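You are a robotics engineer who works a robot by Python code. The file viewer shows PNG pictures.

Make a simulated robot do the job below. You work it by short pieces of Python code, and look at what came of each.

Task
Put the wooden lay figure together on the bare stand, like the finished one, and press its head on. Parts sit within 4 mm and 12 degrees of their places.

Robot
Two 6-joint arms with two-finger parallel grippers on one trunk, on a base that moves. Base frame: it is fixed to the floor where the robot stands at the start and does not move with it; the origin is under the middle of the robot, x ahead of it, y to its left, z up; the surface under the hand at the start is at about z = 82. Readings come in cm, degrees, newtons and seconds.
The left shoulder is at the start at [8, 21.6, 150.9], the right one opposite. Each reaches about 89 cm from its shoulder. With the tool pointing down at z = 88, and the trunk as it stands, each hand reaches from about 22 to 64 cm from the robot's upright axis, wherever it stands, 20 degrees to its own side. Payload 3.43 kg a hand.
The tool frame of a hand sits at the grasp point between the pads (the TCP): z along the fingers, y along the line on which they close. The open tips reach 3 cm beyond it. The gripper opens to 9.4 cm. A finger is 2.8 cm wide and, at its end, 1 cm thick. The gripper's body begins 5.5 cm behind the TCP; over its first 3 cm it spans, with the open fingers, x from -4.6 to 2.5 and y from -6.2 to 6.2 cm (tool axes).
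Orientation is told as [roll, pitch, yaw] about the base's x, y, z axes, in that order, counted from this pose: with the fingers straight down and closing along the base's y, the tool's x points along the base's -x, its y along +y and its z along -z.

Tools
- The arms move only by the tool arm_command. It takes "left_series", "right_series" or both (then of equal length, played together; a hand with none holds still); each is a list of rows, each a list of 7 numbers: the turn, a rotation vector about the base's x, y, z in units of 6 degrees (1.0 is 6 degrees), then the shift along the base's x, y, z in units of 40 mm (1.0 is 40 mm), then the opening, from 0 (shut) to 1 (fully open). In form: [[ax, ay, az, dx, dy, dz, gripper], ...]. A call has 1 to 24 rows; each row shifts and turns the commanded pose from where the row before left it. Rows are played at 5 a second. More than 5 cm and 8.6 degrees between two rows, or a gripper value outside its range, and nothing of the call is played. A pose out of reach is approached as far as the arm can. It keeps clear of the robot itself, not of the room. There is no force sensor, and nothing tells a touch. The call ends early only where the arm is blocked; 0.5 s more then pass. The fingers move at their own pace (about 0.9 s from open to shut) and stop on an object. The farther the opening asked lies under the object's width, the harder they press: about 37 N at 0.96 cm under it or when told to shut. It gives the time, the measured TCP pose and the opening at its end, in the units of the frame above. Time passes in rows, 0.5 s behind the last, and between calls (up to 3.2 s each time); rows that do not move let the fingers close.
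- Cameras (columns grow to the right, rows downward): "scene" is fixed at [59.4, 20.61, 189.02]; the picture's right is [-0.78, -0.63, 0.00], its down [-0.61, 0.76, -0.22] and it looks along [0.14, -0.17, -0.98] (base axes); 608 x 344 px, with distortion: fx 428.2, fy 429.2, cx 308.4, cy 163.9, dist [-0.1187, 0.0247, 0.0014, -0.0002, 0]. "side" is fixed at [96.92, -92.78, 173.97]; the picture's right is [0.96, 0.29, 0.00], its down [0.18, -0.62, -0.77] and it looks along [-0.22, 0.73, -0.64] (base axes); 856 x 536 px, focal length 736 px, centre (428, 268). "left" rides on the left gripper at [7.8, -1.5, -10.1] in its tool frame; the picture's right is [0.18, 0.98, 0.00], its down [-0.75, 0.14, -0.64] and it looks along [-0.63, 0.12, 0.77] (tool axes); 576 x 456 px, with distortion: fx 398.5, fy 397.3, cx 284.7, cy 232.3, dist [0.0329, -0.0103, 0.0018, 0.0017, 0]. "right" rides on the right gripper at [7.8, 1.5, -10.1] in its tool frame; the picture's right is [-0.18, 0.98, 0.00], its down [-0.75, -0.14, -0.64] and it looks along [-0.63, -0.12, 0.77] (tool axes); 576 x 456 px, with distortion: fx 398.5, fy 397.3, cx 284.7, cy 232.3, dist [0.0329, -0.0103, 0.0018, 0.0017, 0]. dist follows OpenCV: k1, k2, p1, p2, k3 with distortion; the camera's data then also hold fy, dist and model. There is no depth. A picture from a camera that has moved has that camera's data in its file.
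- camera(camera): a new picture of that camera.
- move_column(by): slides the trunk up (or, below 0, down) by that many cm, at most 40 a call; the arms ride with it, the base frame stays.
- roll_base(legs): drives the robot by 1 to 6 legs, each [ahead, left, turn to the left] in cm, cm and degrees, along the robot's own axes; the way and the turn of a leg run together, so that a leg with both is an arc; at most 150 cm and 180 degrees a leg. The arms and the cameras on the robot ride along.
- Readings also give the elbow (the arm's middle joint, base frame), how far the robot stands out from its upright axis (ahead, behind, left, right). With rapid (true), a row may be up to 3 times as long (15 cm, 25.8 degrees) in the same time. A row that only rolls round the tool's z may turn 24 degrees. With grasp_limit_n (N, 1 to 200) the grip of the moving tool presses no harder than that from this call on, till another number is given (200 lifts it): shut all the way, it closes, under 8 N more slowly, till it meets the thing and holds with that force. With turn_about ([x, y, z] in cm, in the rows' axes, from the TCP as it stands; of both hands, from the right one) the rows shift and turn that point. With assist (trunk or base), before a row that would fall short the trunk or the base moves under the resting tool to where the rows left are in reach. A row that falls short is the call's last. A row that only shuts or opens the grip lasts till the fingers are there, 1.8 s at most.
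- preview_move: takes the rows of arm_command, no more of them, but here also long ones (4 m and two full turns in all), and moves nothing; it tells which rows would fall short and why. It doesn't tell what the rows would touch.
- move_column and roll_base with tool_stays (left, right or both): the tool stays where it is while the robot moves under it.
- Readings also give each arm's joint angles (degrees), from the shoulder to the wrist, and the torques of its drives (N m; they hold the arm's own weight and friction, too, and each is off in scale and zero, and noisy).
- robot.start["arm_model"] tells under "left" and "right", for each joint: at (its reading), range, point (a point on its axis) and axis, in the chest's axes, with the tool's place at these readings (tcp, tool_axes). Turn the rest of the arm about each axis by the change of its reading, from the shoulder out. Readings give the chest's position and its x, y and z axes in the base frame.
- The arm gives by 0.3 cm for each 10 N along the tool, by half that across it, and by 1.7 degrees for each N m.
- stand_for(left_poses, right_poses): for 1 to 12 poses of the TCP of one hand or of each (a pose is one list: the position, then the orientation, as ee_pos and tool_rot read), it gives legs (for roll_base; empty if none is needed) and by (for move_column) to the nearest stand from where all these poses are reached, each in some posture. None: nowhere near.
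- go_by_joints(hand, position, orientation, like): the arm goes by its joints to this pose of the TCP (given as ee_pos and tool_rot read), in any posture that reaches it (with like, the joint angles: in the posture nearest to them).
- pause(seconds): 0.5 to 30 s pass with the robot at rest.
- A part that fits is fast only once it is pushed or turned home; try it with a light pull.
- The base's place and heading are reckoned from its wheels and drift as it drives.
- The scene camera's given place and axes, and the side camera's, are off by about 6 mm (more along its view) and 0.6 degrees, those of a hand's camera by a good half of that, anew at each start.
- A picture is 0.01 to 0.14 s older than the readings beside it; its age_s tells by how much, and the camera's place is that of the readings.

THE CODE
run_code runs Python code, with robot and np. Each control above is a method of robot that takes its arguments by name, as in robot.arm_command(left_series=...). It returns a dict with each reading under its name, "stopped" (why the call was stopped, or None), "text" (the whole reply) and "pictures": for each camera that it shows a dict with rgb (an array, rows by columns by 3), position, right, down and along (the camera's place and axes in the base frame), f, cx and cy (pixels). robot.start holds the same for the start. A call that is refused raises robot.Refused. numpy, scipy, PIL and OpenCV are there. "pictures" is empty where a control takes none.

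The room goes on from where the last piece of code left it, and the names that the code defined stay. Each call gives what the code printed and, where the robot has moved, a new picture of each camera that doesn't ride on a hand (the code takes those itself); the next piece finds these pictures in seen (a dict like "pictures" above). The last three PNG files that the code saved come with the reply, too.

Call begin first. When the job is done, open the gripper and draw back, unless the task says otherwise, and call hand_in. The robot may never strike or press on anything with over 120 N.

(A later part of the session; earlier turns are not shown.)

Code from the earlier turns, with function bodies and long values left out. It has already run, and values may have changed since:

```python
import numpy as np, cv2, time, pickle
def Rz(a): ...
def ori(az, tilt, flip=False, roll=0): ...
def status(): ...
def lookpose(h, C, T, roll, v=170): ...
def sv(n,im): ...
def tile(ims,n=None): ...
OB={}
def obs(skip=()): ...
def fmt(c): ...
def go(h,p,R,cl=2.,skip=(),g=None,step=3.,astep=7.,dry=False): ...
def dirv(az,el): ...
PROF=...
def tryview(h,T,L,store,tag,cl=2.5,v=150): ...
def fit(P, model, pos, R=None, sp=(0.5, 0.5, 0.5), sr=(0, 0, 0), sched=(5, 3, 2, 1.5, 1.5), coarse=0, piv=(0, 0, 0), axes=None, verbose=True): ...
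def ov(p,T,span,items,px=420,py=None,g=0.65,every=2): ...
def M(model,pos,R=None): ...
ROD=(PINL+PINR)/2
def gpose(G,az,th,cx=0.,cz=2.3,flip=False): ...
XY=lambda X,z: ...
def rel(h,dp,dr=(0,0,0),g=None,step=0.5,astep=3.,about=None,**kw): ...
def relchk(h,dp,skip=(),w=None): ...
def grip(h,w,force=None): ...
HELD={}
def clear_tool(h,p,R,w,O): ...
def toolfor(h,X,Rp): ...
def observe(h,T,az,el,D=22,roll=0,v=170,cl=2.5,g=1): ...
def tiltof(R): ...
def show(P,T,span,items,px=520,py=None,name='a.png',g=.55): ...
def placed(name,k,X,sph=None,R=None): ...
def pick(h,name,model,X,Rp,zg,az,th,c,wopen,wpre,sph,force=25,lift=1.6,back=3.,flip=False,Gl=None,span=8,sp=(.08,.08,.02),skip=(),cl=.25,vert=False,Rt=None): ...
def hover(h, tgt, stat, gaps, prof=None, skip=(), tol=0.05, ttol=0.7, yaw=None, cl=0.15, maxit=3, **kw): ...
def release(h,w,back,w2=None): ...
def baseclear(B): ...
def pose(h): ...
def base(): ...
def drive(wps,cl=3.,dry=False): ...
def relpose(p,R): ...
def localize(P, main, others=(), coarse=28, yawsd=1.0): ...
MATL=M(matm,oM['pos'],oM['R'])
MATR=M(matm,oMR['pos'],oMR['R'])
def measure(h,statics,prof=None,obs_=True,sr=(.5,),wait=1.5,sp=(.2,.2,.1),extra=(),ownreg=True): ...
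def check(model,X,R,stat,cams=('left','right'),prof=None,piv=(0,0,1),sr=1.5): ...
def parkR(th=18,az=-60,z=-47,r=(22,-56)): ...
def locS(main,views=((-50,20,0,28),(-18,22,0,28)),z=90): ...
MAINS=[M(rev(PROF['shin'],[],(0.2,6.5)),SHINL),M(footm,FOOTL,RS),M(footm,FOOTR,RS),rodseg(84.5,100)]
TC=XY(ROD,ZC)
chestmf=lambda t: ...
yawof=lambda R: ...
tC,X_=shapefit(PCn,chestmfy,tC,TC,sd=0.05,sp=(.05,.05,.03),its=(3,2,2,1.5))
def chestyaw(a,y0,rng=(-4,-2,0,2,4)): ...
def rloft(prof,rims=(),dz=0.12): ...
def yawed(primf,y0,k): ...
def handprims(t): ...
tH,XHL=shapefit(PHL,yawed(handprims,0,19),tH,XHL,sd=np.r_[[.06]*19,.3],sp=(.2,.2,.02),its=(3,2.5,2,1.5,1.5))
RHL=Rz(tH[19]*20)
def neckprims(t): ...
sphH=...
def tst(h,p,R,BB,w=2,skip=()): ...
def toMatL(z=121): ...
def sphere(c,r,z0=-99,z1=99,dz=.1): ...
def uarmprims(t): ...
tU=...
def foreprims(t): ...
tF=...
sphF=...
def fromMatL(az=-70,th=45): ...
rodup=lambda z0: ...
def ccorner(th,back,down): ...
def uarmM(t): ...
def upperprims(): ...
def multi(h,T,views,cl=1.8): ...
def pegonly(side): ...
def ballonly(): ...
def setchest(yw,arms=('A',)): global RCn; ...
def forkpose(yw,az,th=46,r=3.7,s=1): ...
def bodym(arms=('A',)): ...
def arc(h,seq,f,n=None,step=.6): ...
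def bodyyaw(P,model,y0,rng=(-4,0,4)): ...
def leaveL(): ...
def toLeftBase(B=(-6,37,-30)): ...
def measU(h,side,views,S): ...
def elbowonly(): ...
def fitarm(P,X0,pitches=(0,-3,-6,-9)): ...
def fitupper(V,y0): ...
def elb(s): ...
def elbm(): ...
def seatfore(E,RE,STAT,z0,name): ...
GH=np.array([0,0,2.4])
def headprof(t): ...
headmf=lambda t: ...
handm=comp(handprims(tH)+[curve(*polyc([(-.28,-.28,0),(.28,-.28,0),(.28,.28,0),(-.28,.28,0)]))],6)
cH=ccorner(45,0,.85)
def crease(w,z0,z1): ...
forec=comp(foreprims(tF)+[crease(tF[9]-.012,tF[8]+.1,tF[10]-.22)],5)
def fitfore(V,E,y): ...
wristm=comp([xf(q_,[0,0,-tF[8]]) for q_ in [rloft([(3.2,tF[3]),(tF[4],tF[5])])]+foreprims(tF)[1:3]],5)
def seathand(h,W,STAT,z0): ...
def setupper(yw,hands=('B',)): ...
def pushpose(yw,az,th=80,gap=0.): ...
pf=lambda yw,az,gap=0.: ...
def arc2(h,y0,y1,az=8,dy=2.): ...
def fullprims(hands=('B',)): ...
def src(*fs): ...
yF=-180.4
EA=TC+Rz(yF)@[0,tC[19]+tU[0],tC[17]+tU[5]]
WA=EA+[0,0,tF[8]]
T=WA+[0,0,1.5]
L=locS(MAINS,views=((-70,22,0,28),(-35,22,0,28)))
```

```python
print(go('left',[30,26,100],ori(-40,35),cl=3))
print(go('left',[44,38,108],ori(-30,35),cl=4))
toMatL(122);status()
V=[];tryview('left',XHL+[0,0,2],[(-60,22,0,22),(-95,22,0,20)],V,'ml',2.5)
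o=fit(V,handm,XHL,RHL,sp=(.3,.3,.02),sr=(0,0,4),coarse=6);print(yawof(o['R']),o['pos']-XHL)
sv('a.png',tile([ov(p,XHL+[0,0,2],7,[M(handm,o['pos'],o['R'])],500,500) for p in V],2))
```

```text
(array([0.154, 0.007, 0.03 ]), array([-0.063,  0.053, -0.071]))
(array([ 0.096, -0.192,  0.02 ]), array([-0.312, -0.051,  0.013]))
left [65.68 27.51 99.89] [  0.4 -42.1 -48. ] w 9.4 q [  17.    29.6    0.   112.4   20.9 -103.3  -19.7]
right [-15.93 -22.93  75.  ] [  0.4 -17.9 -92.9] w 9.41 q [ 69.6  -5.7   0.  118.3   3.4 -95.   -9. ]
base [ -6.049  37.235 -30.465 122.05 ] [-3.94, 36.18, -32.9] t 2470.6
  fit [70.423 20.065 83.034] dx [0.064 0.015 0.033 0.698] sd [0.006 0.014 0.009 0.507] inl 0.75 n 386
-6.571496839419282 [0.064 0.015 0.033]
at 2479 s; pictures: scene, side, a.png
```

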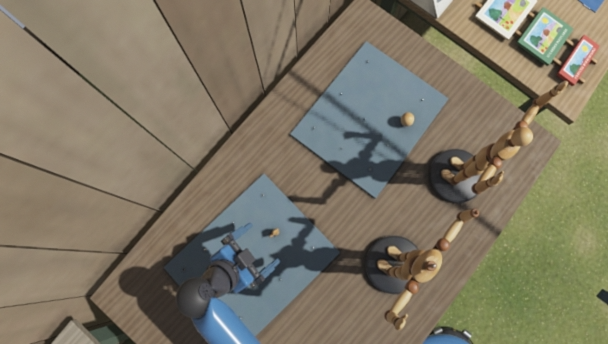

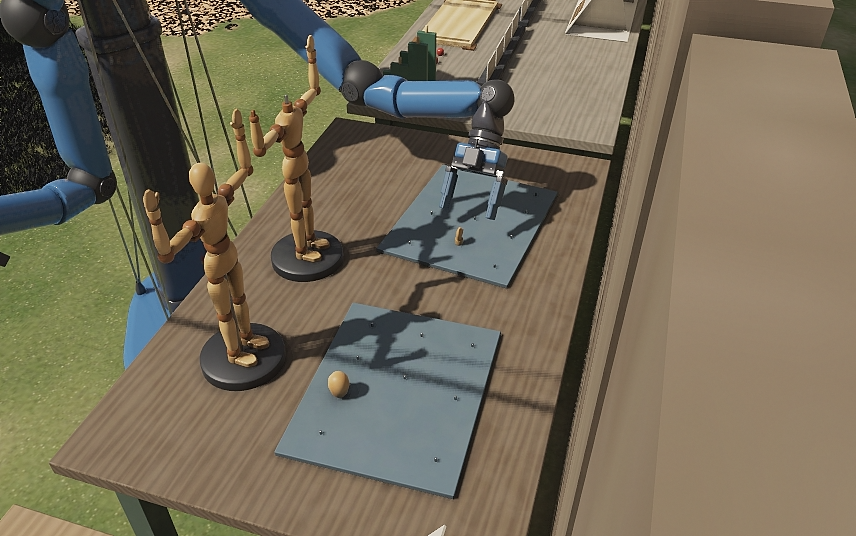

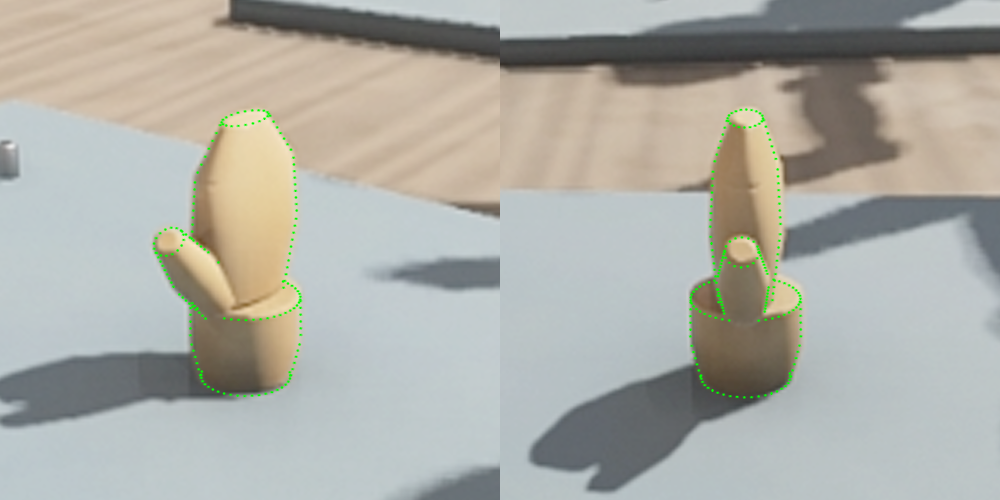

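```python
XHL=o['pos'].copy();XHL[2]=83;RHL=Rz(-6.8);placed('handL',None,XHL,sphH,RHL)
grip('left',3.0)
a2,o2=pick('left','handL',handm,XHL,RHL,2.4,-96.8,45,cH,3.0,1.9,sphH,force=20,lift=1.5,back=3.5,span=6)
status()
```

```text
grasp clearance 1.6 tip+/table
  L-c [-0.008  0.113  3.546] inl 0.74 [-0.015 -0.114  0.018]
  L-c [-0.021 -0.054  0.599] inl 0.65 [-0.007 -0.098  0.02 ]
  L-c [-0.007 -0.001 -0.109] inl 0.66 [ 0.044  0.021 -0.   ]
  closed w 0.88 in tool [ 0.802 -0.019  2.291] tilt [0.003 0.414] inl 0.69
  lifted w 0.88 in tool [ 0.8  -0.02  2.29] tilt [0.004 0.454] inl 0.70
left [71.86 16.28 89.08] [  0.3 -44.7 -99.7] w 0.88 q [ 15.2  51.7   0.   47.1  44.1 -90.4 -78.1]
right [-16.   -22.87  74.76] [  0.3 -17.8 -92.9] w 9.41 q [ 69.6  -5.7   0.  118.2   3.3 -95.   -9. ]
base [ -6.049  37.235 -30.465 122.06 ] [-3.94, 36.18, -32.9] t 2498.9
at 2499 s; pictures: scene, side, a.png
```

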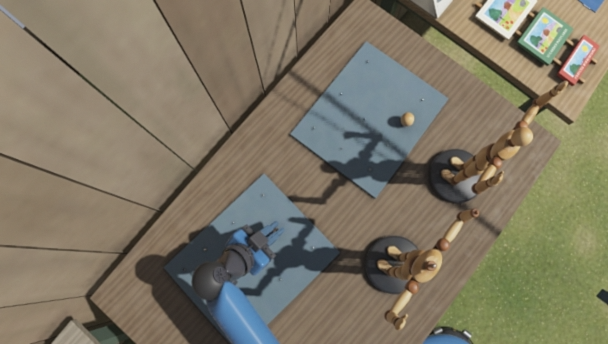

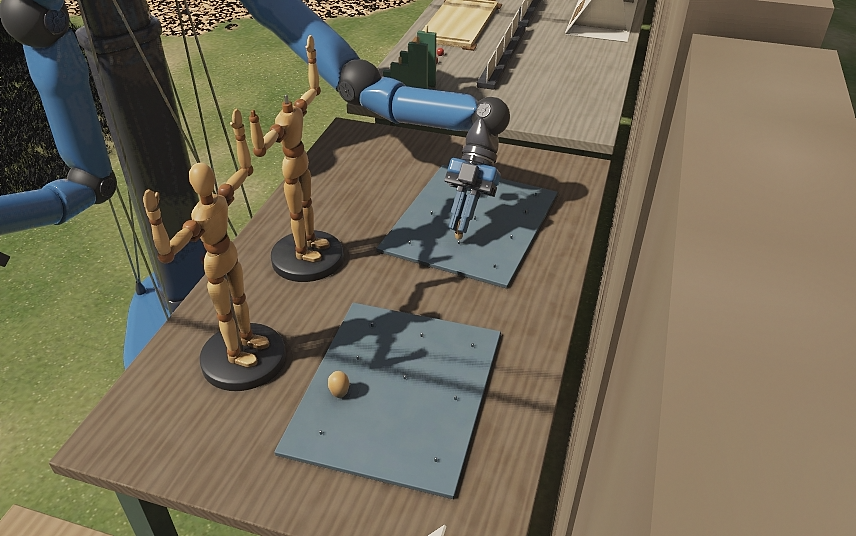

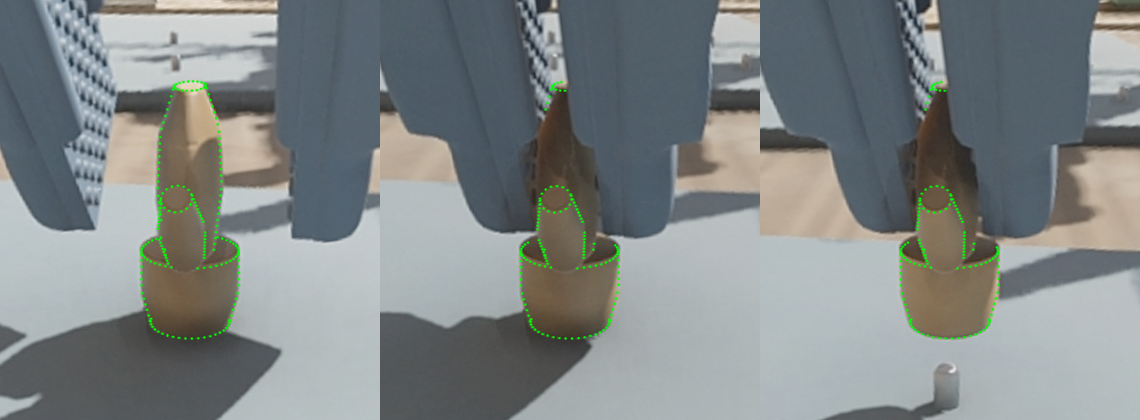

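```python
OB.pop('handL',None)
fromMatL(-80,45);status()
print(go('left',[58,30,130],ori(-75,45),cl=4))
b=base();drive([(-12,37,-30)]);status()
L=[];tryview('right',XY(ROD,90),((30,22,0,30),(0,22,0,30)),L,'loc',4);print(len(L))
localize(L,MAINS,[MATL,MATR]);status()
```

```text
left [ 67.61  25.26 127.48] [  0.4 -45.3 -82.7] w 0.88 q [  22.2   38.5    0.    91.6   44.6 -106.2  -49.3]
right [-15.88 -22.87 103.2 ] [  0.3 -17.8 -92.9] w 9.41 q [ 69.5  -5.5   0.  118.4   3.3 -95.3  -8.9]
base [ -6.058  37.215 -30.465 150.1  ] [-3.94, 36.18, -32.9] t 2506.2
(array([-0.046, -0.024, -0.01 ]), array([0.271, 0.146, 0.015]))
drive clearance (np.float64(9.565541042374306), 'base', 'legs')
base [-12.07   36.903 -30.092 150.18 ] []
left [ 53.87  26.24 130.05] [ -0.2 -44.7 -77.3] w 0.88 q [  20.1   31.     0.   113.3   44.1 -113.8  -35. ]
right [-21.6  -23.1  103.11] [  0.3 -17.8 -92.5] w 9.41 q [ 69.6  -5.5   0.  118.4   3.3 -95.3  -9. ]
base [-12.07   36.903 -30.092 150.18 ] [-9.97, 36.11, -32.7] t 2510.6
2
  coarse [ 0.054 -0.094] inl 0.68 n 465
  coarse [ 0.125 -0.075] inl 0.69 n 495
  tri z err 0.16608693125934337
  yaw 0.17500416535415084 inl 0.46 n 738
drift [ 0.014 -0.095  0.   ] yaw 0.1473320345208422 inl 0.51 sd [0.014 0.007 0.035]
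left [ 54.02  26.09 130.02] [ -0.2 -44.7 -77.1] w 0.88 q [  20.1   31.     0.   113.3   44.1 -113.8  -35. ]
right [28.53  5.04 98.37] [ -8.8 -39.1  11.4] w 9.41 q [-18.   -7.1   0.  104.5   9.3 -58.3 -25.1]
base [-12.019  37.249 -30.231 150.26 ] [-9.97, 36.11, -32.7] t 2521.3
at 2521 s; pictures: scene, side
```

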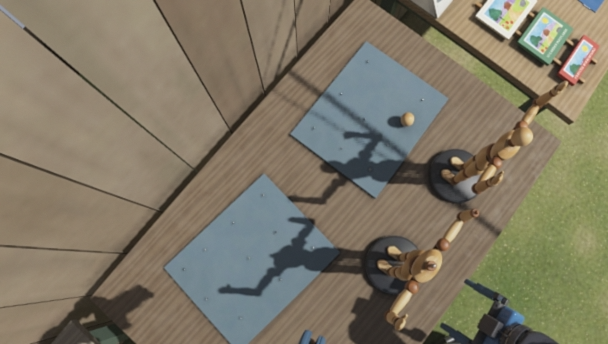

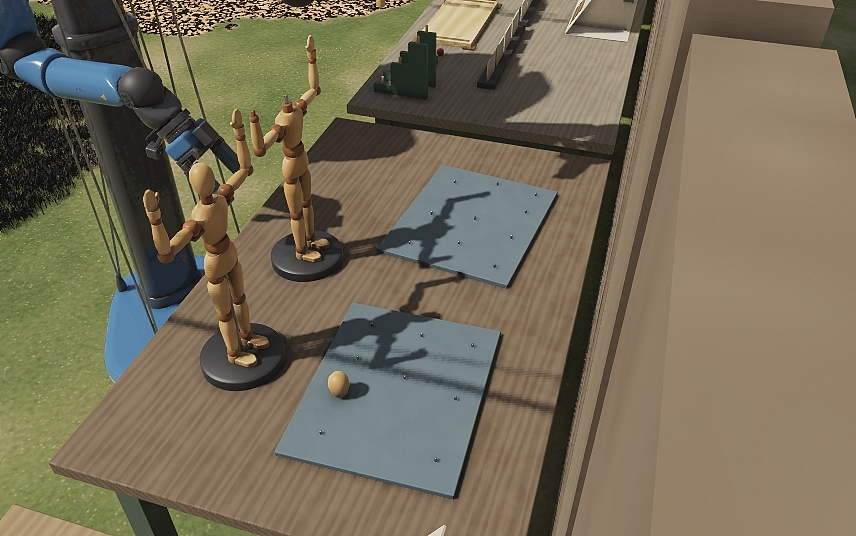

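```python
print(go('right',[24,2,108],ori(10,50),cl=3))
V=[];tryview('right',EA+[0,0,4.5],[(40,2,0,22),(-30,2,0,22),(2,0,0,21)],V,'chk',2.5)
oA=fitfore(V,EA,yF)
sv('a.png',tile([ov(p,oA['pos']+[0,0,3.6],9,[M(forec,oA['pos'],oA['R'])],450,450) for p in V],3));status()
```

```text
(array([-0.196, -0.029, -0.13 ]), array([-0.307,  0.25 , -0.067]))
skip 40 2 goal clearance 1.1 tip-/fig
  fit [ 42.857  -2.995 113.494] dx [ 0.104 -0.049  0.048  1.097 -0.415] sd [0.017 0.006 0.006 0.17  0.454] inl 0.87 n 436
offset [0.126 0.009 0.049] tilt [ 1.097 -0.415]
  peg yaw -29 [(np.float64(174.9), 0.97, np.float64(3.7)), (np.float64(176.3), 0.97, np.float64(3.8)), (np.float64(177.9), 0.97, np.float64(4.0))]
  peg yaw 3 [(np.float64(178.9), 1.0, np.float64(4.0)), (np.float64(-179.7), 1.0, np.float64(3.7)), (np.float64(-174.4), 0.96, np.float64(3.7))]
left [ 53.91  26.17 130.07] [ -0.2 -44.7 -77.3] w 0.88 q [  20.1   31.     0.   113.3   44.1 -113.8  -35. ]
right [ 34.87  -6.61 120.24] [-19.2 -60.   21.1] w 9.41 q [ -0.8   8.7   0.  116.   29.1 -69.4 -37.8]
base [-12.017  37.199 -30.231 150.1  ] [-9.97, 36.11, -32.7] t 2530.8
at 2531 s; pictures: scene, side, a.png
```

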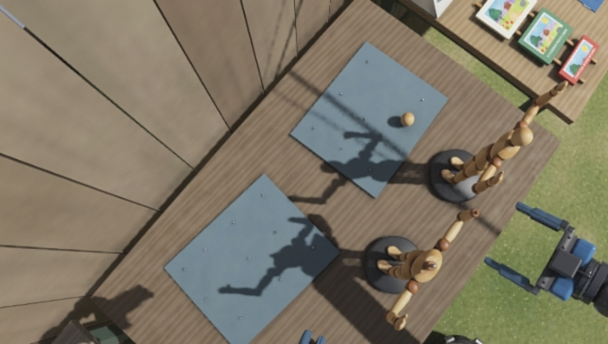

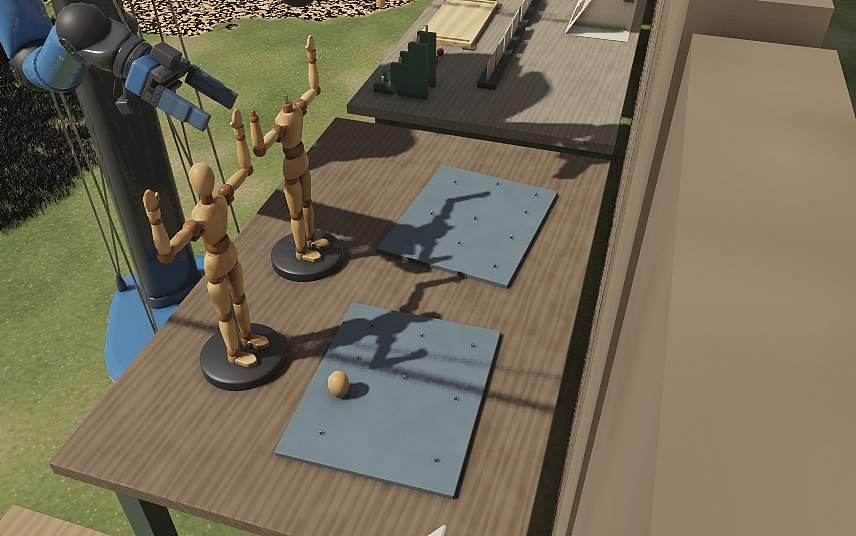

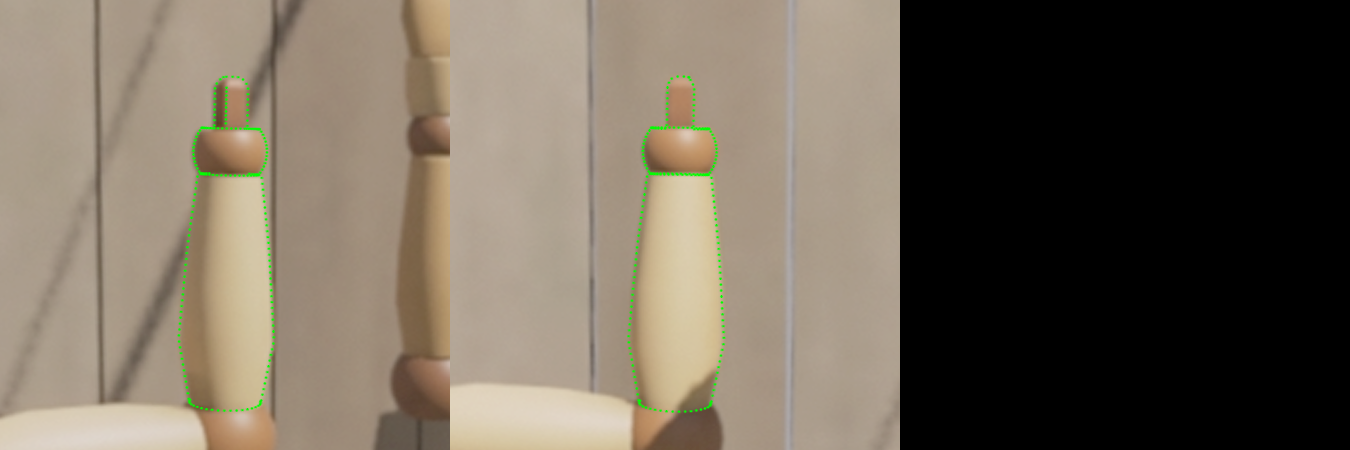

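```python
WAn=oA['pos']+oA['R']@[0,0,tF[8]];placed('foreA',None,oA['pos'],sphF,oA['R']);print(WAn)
STAT=[M(wristm,WAn,oA['R'])];H=HELD['left']
observe('right',WAn+[0,0,1.3],0,-8,23,cl=2)
yH=-0.6
p,R=toolfor('left',WAn+[0,0,3.0],Rz(yH))
print(go('left',p+[2,6,8],R,cl=3))
print(go('left',p,R,cl=1.3))
P,o=measure('left',STAT,PROF['hand']);print(o['pos']-WAn,tiltof(o['R']),yawof(o['R']))
show(P,WAn+[0,0,2],9,[M(H['model'],o['pos'],o['R'])]+STAT,px=650);status()
```

```text
[ 42.817  -3.101 119.018]
(array([ 0.044, -0.111,  0.152]), array([-0.015,  0.031,  0.214]))
(array([0.137, 0.133, 0.132]), array([-0.013,  0.102, -0.257]))
  reg left [-0.034  0.018  0.   ] sd [0.012 0.016 0.   ] inl 0.79 n 43
  reg right [-0.068 -0.04   0.   ] sd [0.009 0.01  0.   ] inl 0.95 n 143
  view left [-0.003  0.01   0.043] inl 0.55 n 141
  view right [ 0.017 -0.014  0.046] inl 0.77 n 166
[0.139 0.13  3.072] [-0.033  0.092] -0.8664621316647594
left [ 43.37  -5.5  126.73] [  0.7 -44.7 -94.1] w 0.88 q [-16.2  40.9   0.   85.8  29.4 -91.2 -34.7]
right [ 32.79  -6.23 120.5 ] [-23.2 -65.   23.5] w 9.41 q [  1.    3.4   0.  119.7  32.7 -63.7 -39.9]
base [-11.969  37.241 -30.231 150.06 ] [-9.97, 36.11, -32.7] t 2537.5
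at 2538 s; pictures: scene, side, a.png
```

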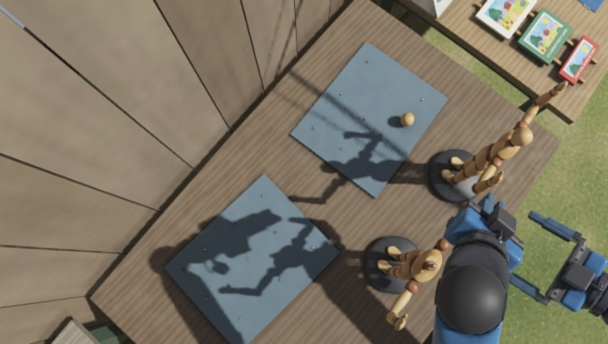

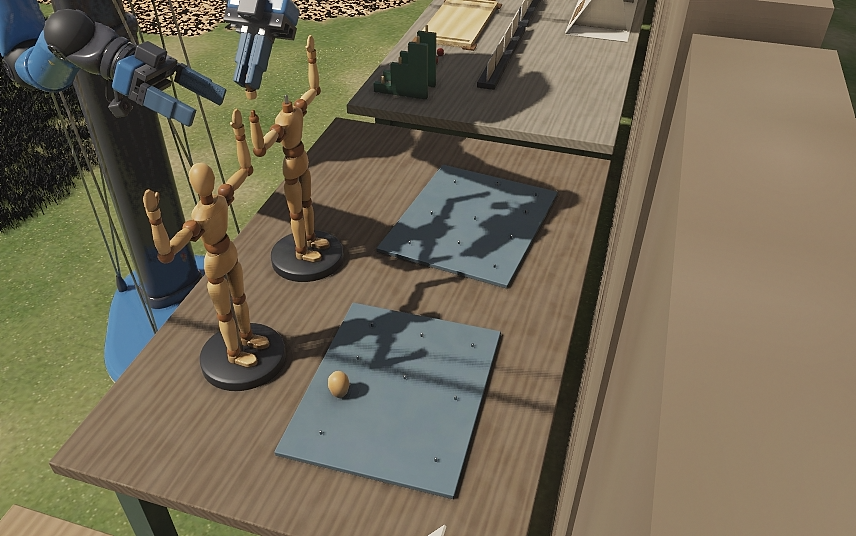

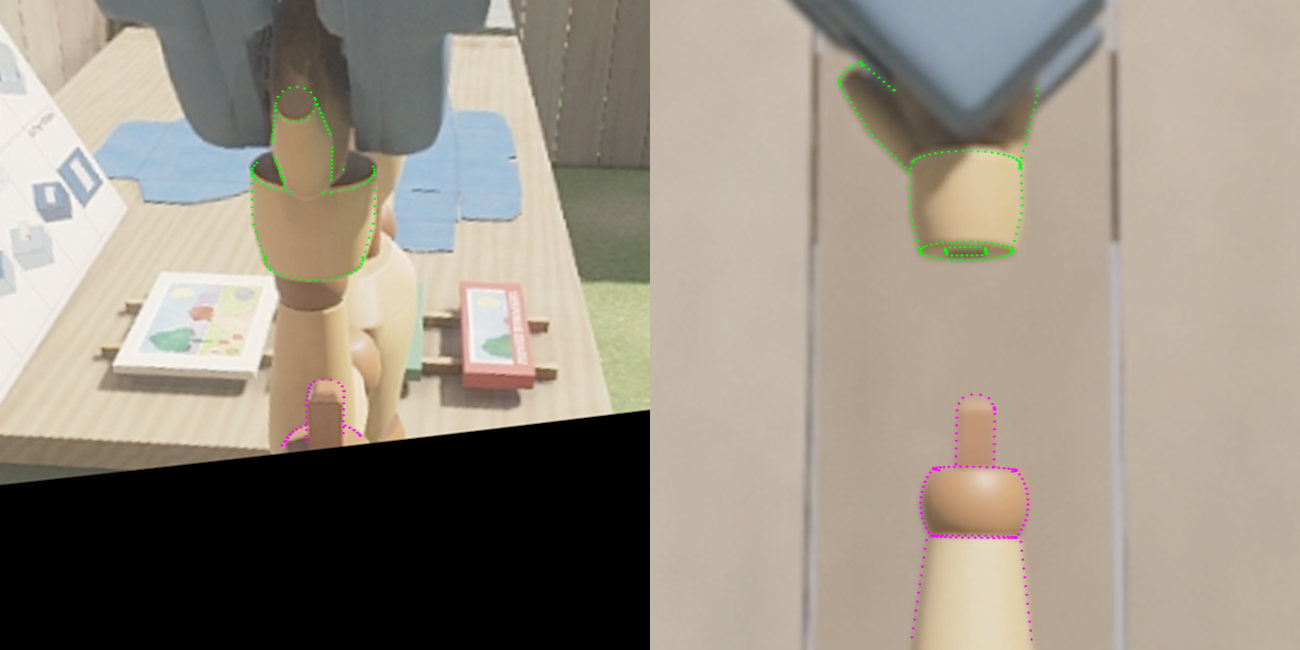

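```python
P,o=hover('left',WAn+[0,-.01,1.0],STAT,[0.9,0.3],PROF['hand'],skip=('foreA',),sr=(.5,),ttol=1.0)
show(P,WAn+[0,0,1.5],7,[M(H['model'],o['pos'],o['R'])]+STAT,px=650);status()
```

```text
reg left [-0.03   0.017  0.   ] sd [0.011 0.015 0.   ] inl 0.84 n 43
  reg right [-0.064 -0.042  0.   ] sd [0.009 0.01  0.   ] inl 0.95 n 143
  view left [-0.005  0.01   0.016] inl 0.57 n 141
  view right [ 0.017 -0.014  0.064] inl 0.79 n 166
offset [0.143 0.144 2.071] tilt [-0.022  0.113] yaw err 0.0
  reg left [0.067 0.026 0.   ] sd [0.008 0.01  0.   ] inl 0.64 n 88
  reg right [-0.063 -0.043  0.   ] sd [0.009 0.01  0.   ] inl 0.96 n 143
  view left [ 0.003 -0.041 -0.177] inl 0.63 n 139
  view right [-0.047 -0.02  -0.011] inl 0.76 n 165
offset [-0.038 -0.119  0.994] tilt [-0.065  0.218] yaw err 0.0
  reg left [0.026 0.034 0.   ] sd [0.008 0.008 0.   ] inl 0.64 n 119
  reg right [-0.065 -0.044  0.   ] sd [0.009 0.01  0.   ] inl 0.92 n 143
  view left [-0.008  0.03   0.004] inl 0.65 n 140
  view right [ 0.014  0.058 -0.072] inl 0.72 n 165
offset [ 0.062 -0.034  0.336] tilt [-0.104  0.231] yaw err 0.0
  reg left [0.029 0.067 0.   ] sd [0.008 0.009 0.   ] inl 0.50 n 117
  reg right [-0.062 -0.043  0.   ] sd [0.009 0.01  0.   ] inl 0.92 n 143
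  view left [ 0.006 -0.055 -0.166] inl 0.67 n 135
  view right [ 0.027 -0.016 -0.07 ] inl 0.70 n 157
offset [-0.066 -0.037  0.294] tilt [-0.112  0.362] yaw err 0.0
  reg left [0.032 0.083 0.   ] sd [0.008 0.009 0.   ] inl 0.66 n 119
  reg right [-0.063 -0.043  0.   ] sd [0.009 0.01  0.   ] inl 0.92 n 143
  view left [ 0.002 -0.016 -0.02 ] inl 0.66 n 134
  view right [-0.046  0.034 -0.005] inl 0.74 n 164
offset [0.048 0.054 0.306] tilt [-0.139  0.349] yaw err 0.0
  reg left [0.049 0.069 0.   ] sd [0.007 0.009 0.   ] inl 0.62 n 118
  reg right [-0.063 -0.044  0.   ] sd [0.009 0.01  0.   ] inl 0.92 n 143
  view left [-0.001 -0.033 -0.078] inl 0.66 n 135
  view right [-0.006  0.038 -0.017] inl 0.76 n 165
offset [-0.082 -0.012  0.289] tilt [-0.182  0.427] yaw err 0.0
left [ 43.03  -5.75 124.76] [  0.7 -44.7 -94.1] w 0.88 q [-16.5  39.4   0.   85.1  29.2 -89.1 -35.6]
right [ 32.79  -6.23 120.5 ] [-23.2 -65.   23.5] w 9.41 q [  1.    3.4   0.  119.7  32.7 -63.7 -39.9]
base [-11.969  37.241 -30.231 150.06 ] [-9.97, 36.11, -32.7] t 2553.1
at 2553 s; pictures: scene, side, a.png
```

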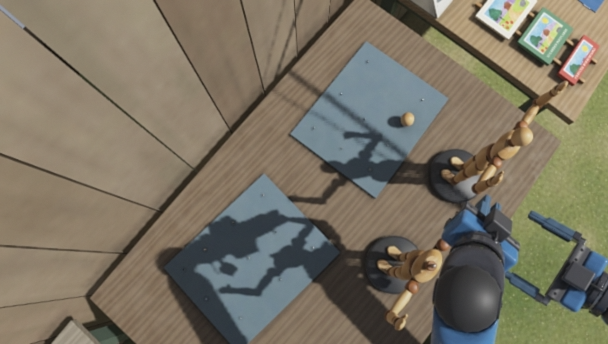

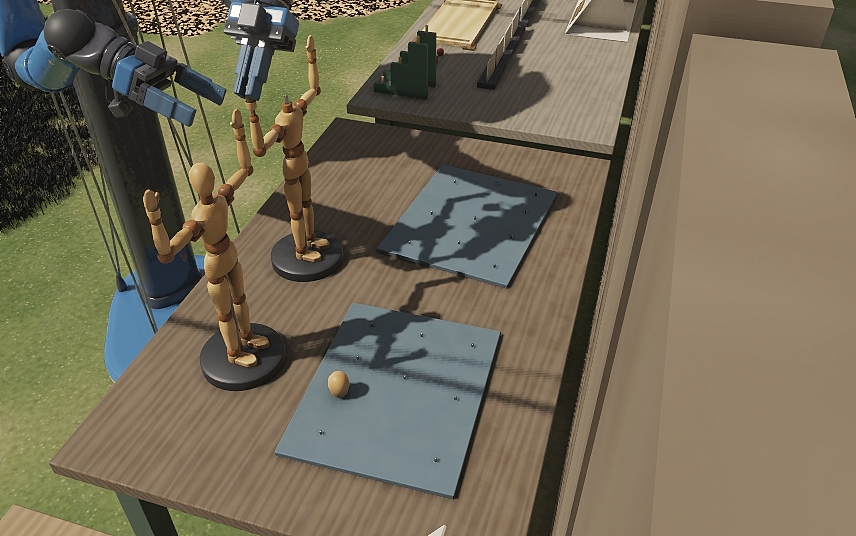

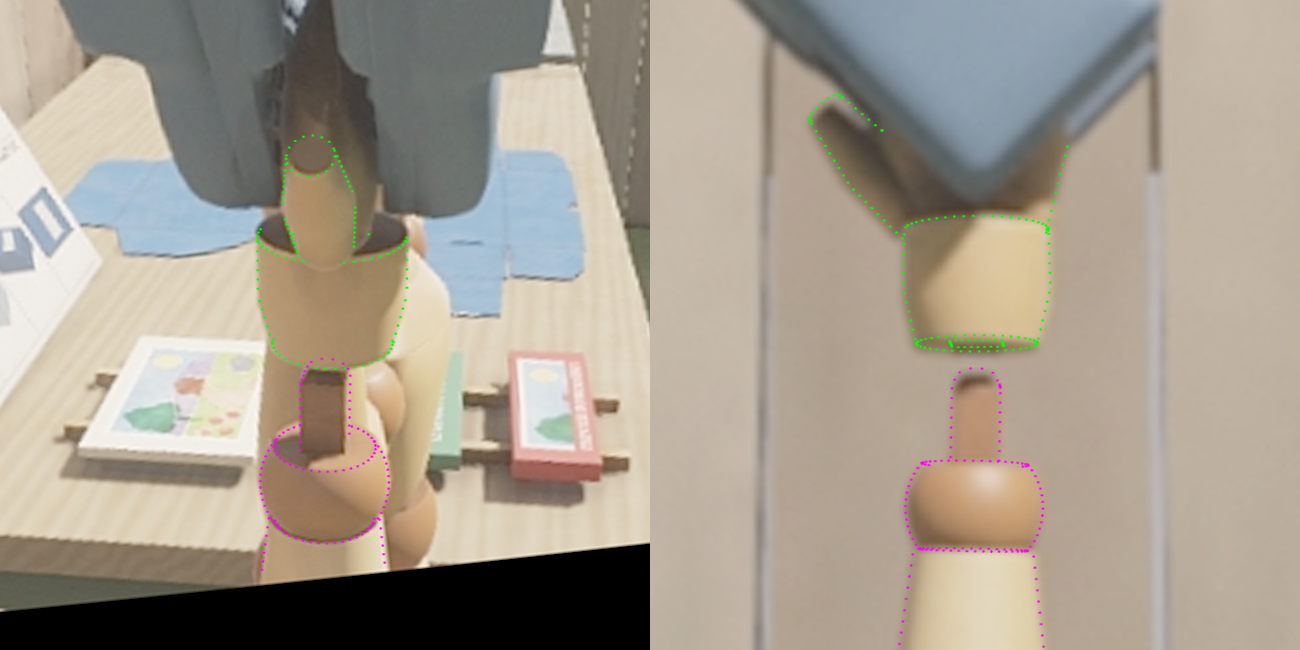

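```python
rel('left',[.025,0,0],step=.1)
P,o=measure('left',STAT,PROF['hand']);print(o['pos']-WAn,tiltof(o['R']),yawof(o['R']))
show(P,WAn+[0,0,1.2],4.5,[M(H['model'],o['pos'],o['R'])]+STAT,px=650)
```

```text
reg left [-0.011  0.022  0.   ] sd [0.008 0.009 0.   ] inl 0.56 n 116
  reg right [-0.063 -0.044  0.   ] sd [0.009 0.01  0.   ] inl 0.89 n 143
  view left [-0.001 -0.042 -0.12 ] inl 0.65 n 137
  view right [ 0.051  0.009 -0.012] inl 0.79 n 164
[0.017 0.023 1.227] [-0.186  0.537] -0.90677526552877
at 2555 s; pictures: scene, side, a.png
```

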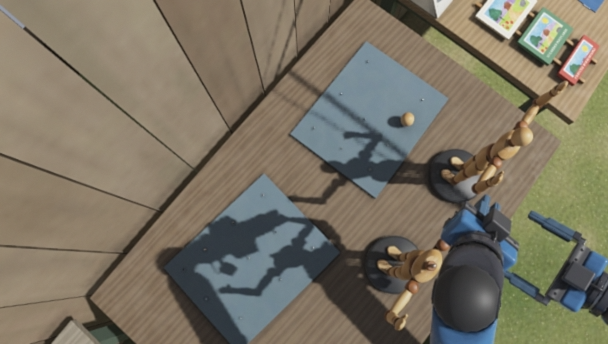

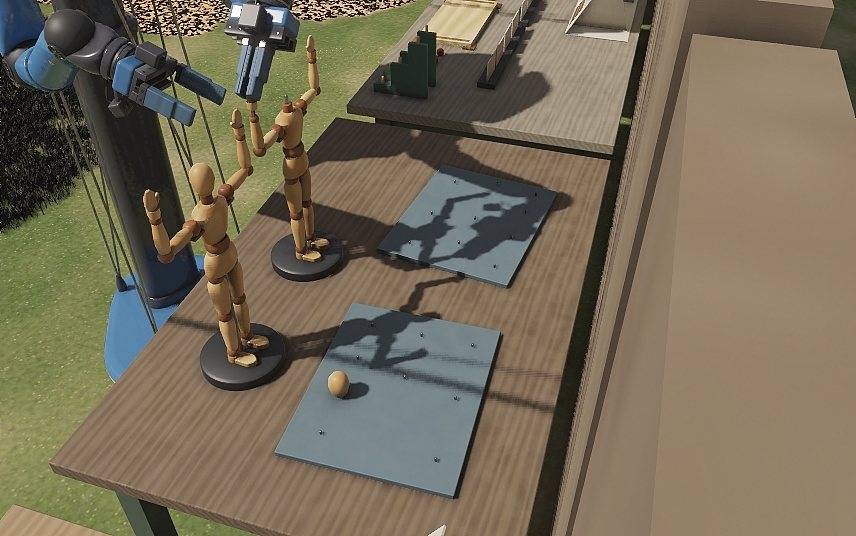

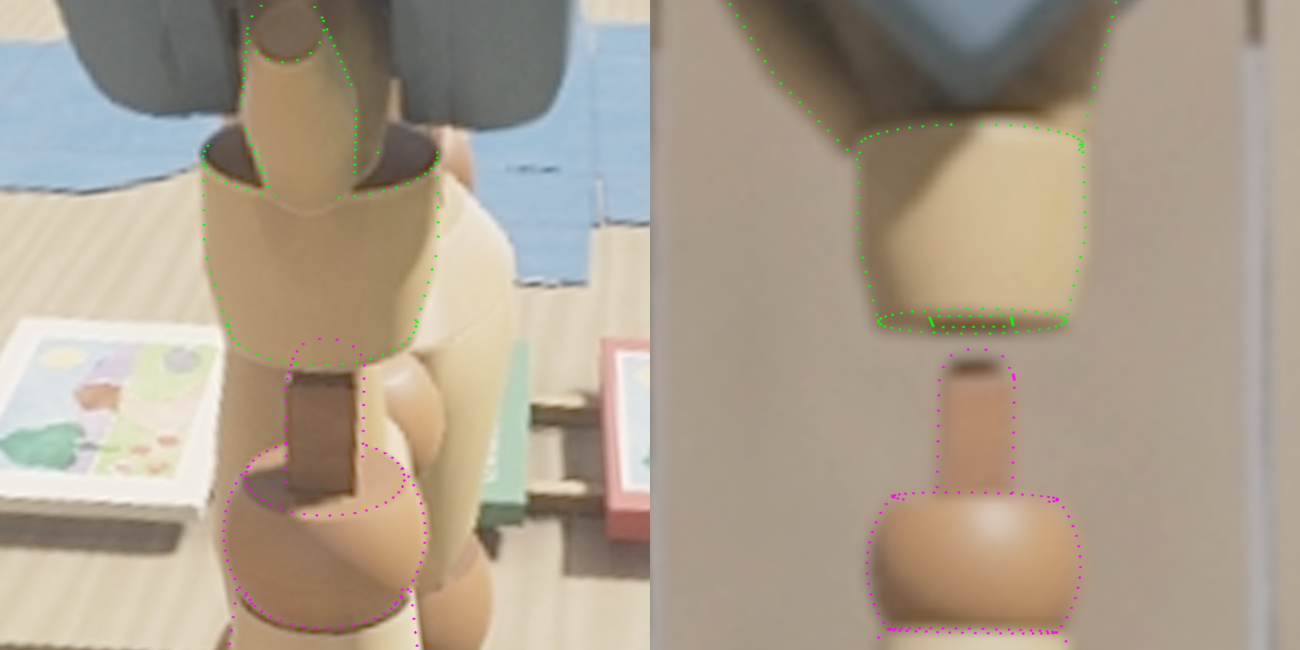

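```python
P,o,ok=seathand('left',WAn,STAT,1.25)
show(P,WAn+[0,0,1.],8,[M(H['model'],o['pos'],o['R'])]+STAT,px=650);print(ok)
```

```text
reg left [0.085 0.064 0.   ] sd [0.007 0.009 0.   ] inl 0.60 n 116
  reg right [-0.071 -0.046  0.   ] sd [0.01 0.01 0.  ] inl 0.95 n 131
  view left [ 0.002 -0.043 -0.025] inl 0.61 n 135
  view right [ 0.055  0.018 -0.06 ] inl 0.65 n 163
level 0.75 offset [-0.001 -0.004  0.789] tilt [-0.234  0.48 ] slip [-0.045  0.005  0.037]
  wrist dz 0.002
  reg left [0.034 0.022 0.   ] sd [0.007 0.01  0.   ] inl 0.62 n 105
  reg right [-0.069 -0.047  0.   ] sd [0.011 0.01  0.   ] inl 0.90 n 125
  view left [-0.003 -0.04  -0.037] inl 0.64 n 138
  view right [ 0.063  0.028 -0.105] inl 0.63 n 166
level 0.4 offset [ 0.024 -0.014  0.442] tilt [-0.26   0.481] slip [-0.046  0.011  0.049]
  wrist dz 0.003
  reg left [ 0.04  -0.001  0.   ] sd [0.01  0.011 0.   ] inl 0.55 n 69
  reg right [-0.061 -0.052  0.   ] sd [0.011 0.011 0.   ] inl 0.99 n 89
  view left [-0.001 -0.044 -0.023] inl 0.60 n 139
  view right [ 0.011 -0.034 -0.129] inl 0.70 n 165
level 0.1 offset [-0.054 -0.034  0.034] tilt [-0.258  0.488] slip [-0.036  0.002 -0.014]
  wrist dz 0.008
True
at 2563 s; pictures: scene, side, a.png
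```

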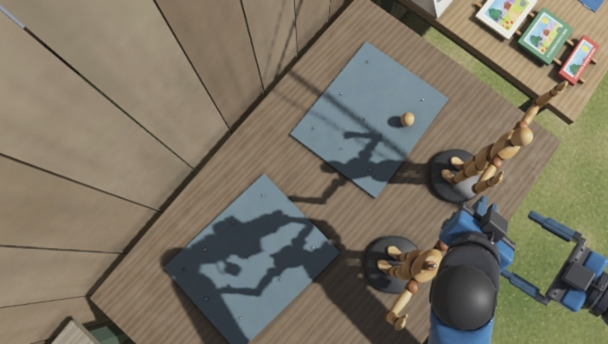

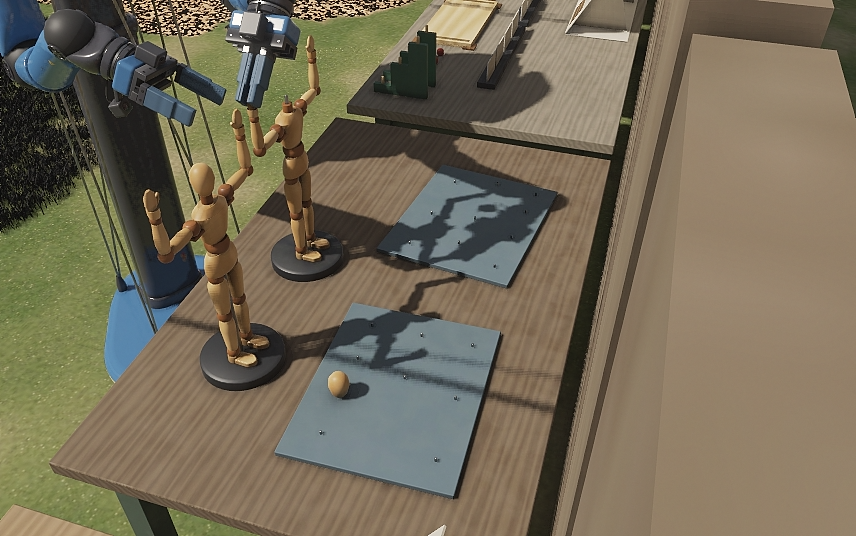

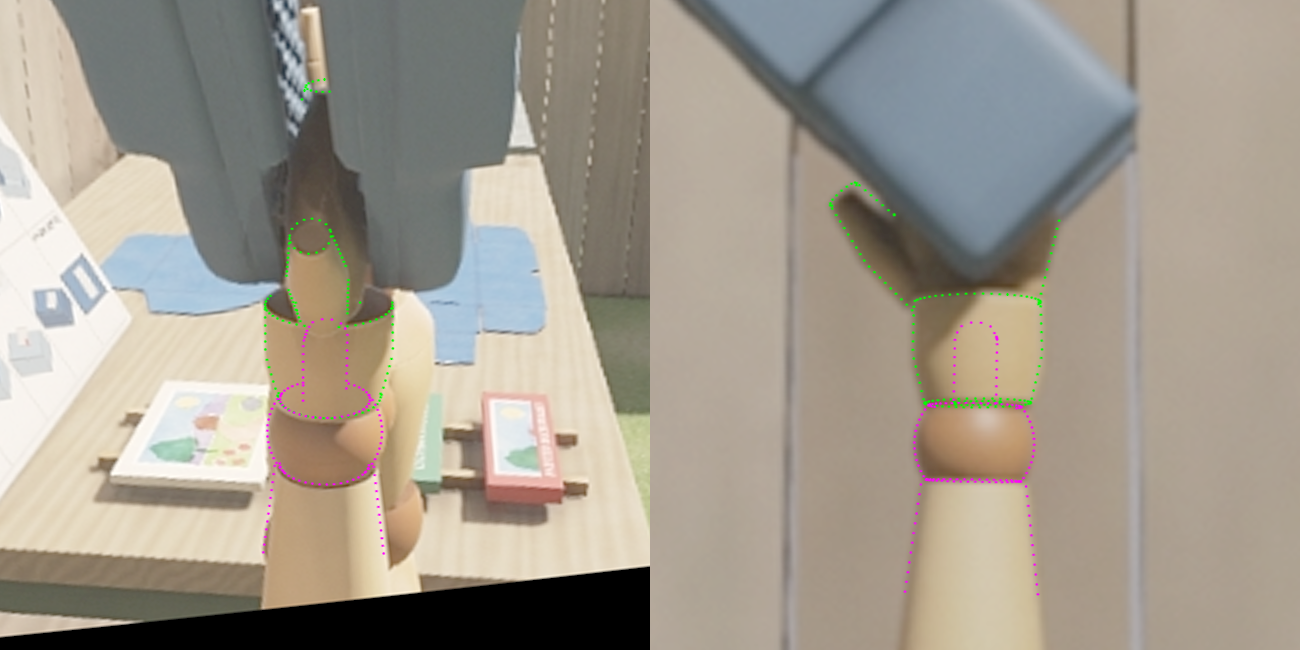

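```python
R=pose('left')[1];u=-R[:,2]
Hh=release('left',2.8,[u*1.0,np.array([0,.5,3.2])])
placed('handA',None,WAn,sphH,Rz(yH))
P,o=check(handm,WAn,Rz(yH),STAT,prof=PROF['hand'],piv=(0,0,1.3))
show(P,WAn+[0,0,1.5],8,[M(handm,o['pos'],o['R'])]+STAT,px=650);status()
```

```text
no reg
  reg right [-0.05 -0.06  0.  ] sd [0.011 0.011 0.   ] inl 0.98 n 89
  view left [ 0.068 -0.023  0.545] inl 0.68 n 179
  view right [0.052 0.05  0.691] inl 0.78 n 209
placed offset [-0.05  -0.04  -0.034] tilt [ 0.707 -0.56 ]
left [ 43.23  -4.47 127.55] [  1.2 -44.4 -94.5] w 2.8 q [-15.7  40.5   0.   88.7  29.4 -93.6 -34.1]
right [ 32.79  -6.23 120.5 ] [-23.2 -65.   23.5] w 9.41 q [  1.    3.4   0.  119.7  32.7 -63.7 -39.9]
base [-12.028  37.229 -30.231 150.11 ] [-9.97, 36.11, -32.7] t 2568.6
at 2569 s; pictures: scene, side, a.png
```

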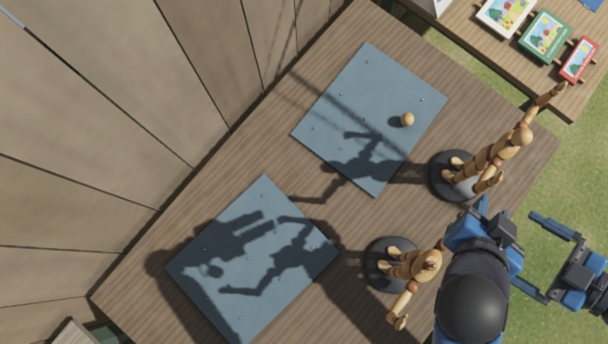

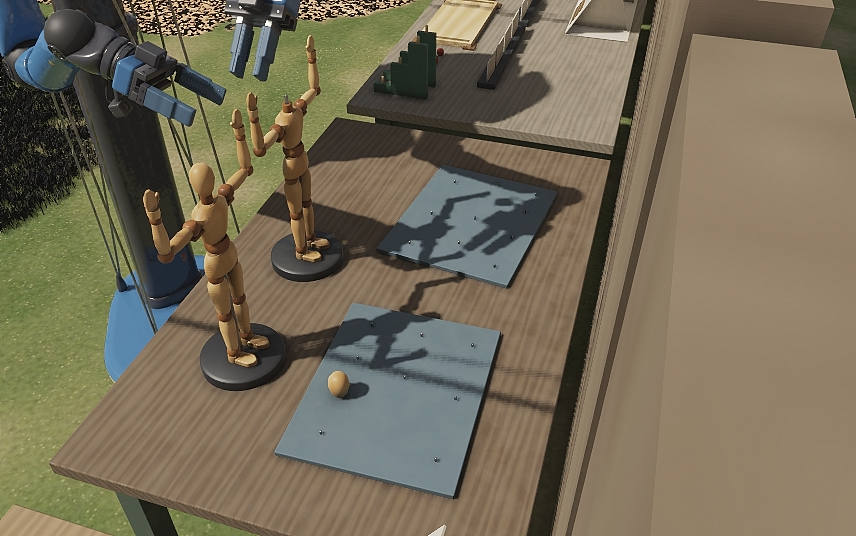

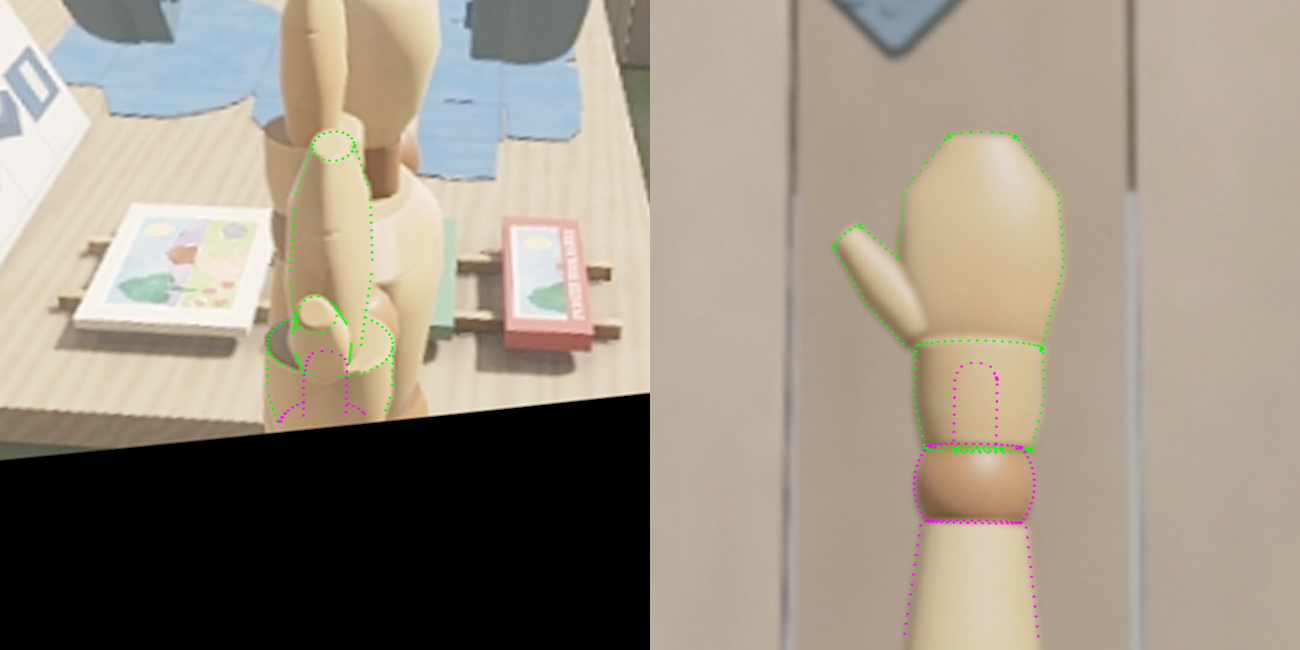

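```python
print(relchk('left',[0,2,6]));rel('left',[0,2,6],step=2)
print(go('left',[42,34,134],ori(-70,45),cl=4,g=1))
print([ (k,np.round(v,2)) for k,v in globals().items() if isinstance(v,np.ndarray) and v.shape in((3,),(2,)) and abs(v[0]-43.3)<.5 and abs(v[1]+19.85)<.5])
FIG=np.array([43.3,-19.85,0])
CM=[];CF=[]
tryview('right',XY(ROD,113),[(0,0,0,36)],CM,'cmp',4)
tryview('right',XY(ROD,95),[(0,15,0,36)],CM,'cmp',4)
tryview('right',XY(FIG,95),[(0,15,0,36)],CF,'cmp',4)
tryview('right',XY(FIG,113),[(0,0,0,36)],CF,'cmp',4)
print(len(CM),len(CF));status()
sv('a.png',tile([p['rgb'][::-1,::-1] for p in CM+CF[::-1]],2))
```

```text
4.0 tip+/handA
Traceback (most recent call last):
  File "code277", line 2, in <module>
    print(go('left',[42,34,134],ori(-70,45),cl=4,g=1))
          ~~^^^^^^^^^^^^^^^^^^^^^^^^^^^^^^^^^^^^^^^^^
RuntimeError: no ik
at 2570 s; pictures: scene, side
```

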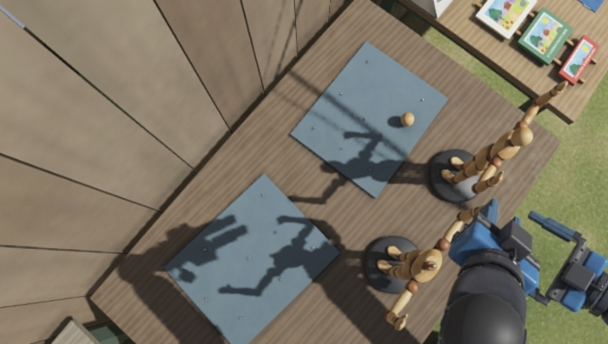

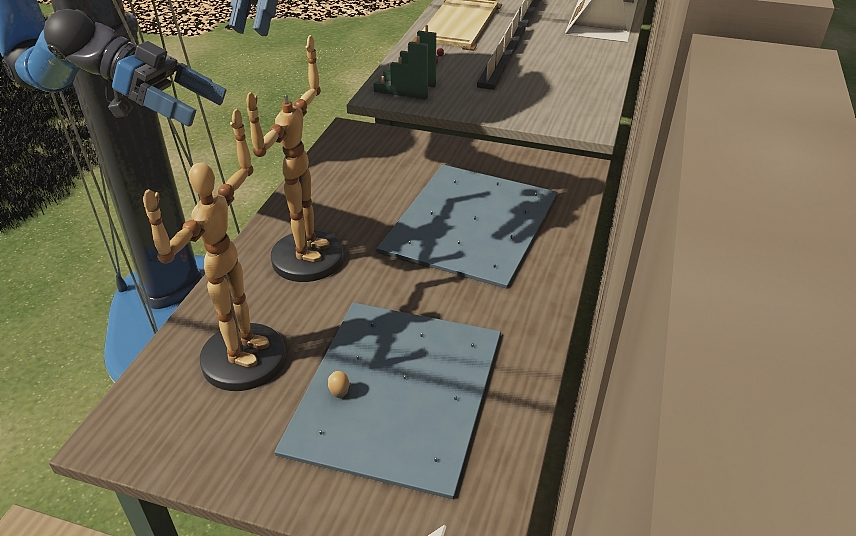

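```python
for p_,R_ in (([52,26,132],ori(-70,40)),([52,34,124],ori(-45,35))): print(tst('left',np.array(p_,float),R_,base()))
print(go('left',[52,26,132],ori(-70,40),cl=4,g=1))
print(go('left',*relpose([39,26,-38],ori(25,30)),cl=4))
FIG=np.array([43.3,-19.85,0])
CM=[];CF=[]
tryview('right',XY(ROD,113),[(0,0,0,36)],CM,'cmp',4)
tryview('right',XY(ROD,95),[(0,15,0,36)],CM,'cmp',4)
tryview('right',XY(FIG,95),[(0,15,0,36)],CF,'cmp',4)
tryview('right',XY(FIG,113),[(0,0,0,36)],CF,'cmp',4)
print(len(CM),len(CF));status()
sv('a.png',tile([p['rgb'][::-1,::-1] for p in CM+CF[::-1]],2))
```

```text
None
(4, '22.3 fore/handB')
Traceback (most recent call last):
  File "code278", line 2, in <module>
    print(go('left',[52,26,132],ori(-70,40),cl=4,g=1))
          ~~^^^^^^^^^^^^^^^^^^^^^^^^^^^^^^^^^^^^^^^^^
RuntimeError: no ik
at 2570 s; pictures: none, as the robot has not moved
```

```python
c=[([54,24,130],ori(-77,45)),([56,28,126],ori(-65,45)),([48,36,116],ori(-30,38))]
print([tst('left',np.array(p_,float),R_,base()) for p_,R_ in c])
print(go('left',[52,10,133],ori(-85,50),cl=4,g=1,dry=True) is not None)
for p_,R_ in c: print(go('left',p_,R_,cl=4,g=1))
print(go('left',*relpose([39,26,-38],ori(25,30)),cl=4));status()
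```

```text
[(7, '18.1 elbow/handB'), (13, '20.5 elbow/handB'), (20, '20.9 fore/handB')]
True
(array([-0.168,  0.059, -0.01 ]), array([-0.113,  0.046, -0.032]))
(array([ 0.276, -0.244,  0.05 ]), array([-0.211,  0.213,  0.255]))
(array([-0.016,  0.091,  0.11 ]), array([ 0.255, -0.032,  0.023]))
(array([ 0.152, -0.378, -0.22 ]), array([-0.028, -0.299, -0.43 ]))
left [ 37.09  36.36 111.89] [  0.  -30.3  -8.1] w 9.41 q [ -0.4 -15.6   0.  140.9 -12.5 -97.3  20.4]
right [ 32.81  -6.22 120.49] [-23.2 -65.   23.5] w 9.41 q [  1.    3.4   0.  119.7  32.7 -63.7 -39.9]
base [-11.999  37.24  -30.231 150.11 ] [-9.97, 36.11, -32.7] t 2577.6
at 2578 s; pictures: scene, side
```

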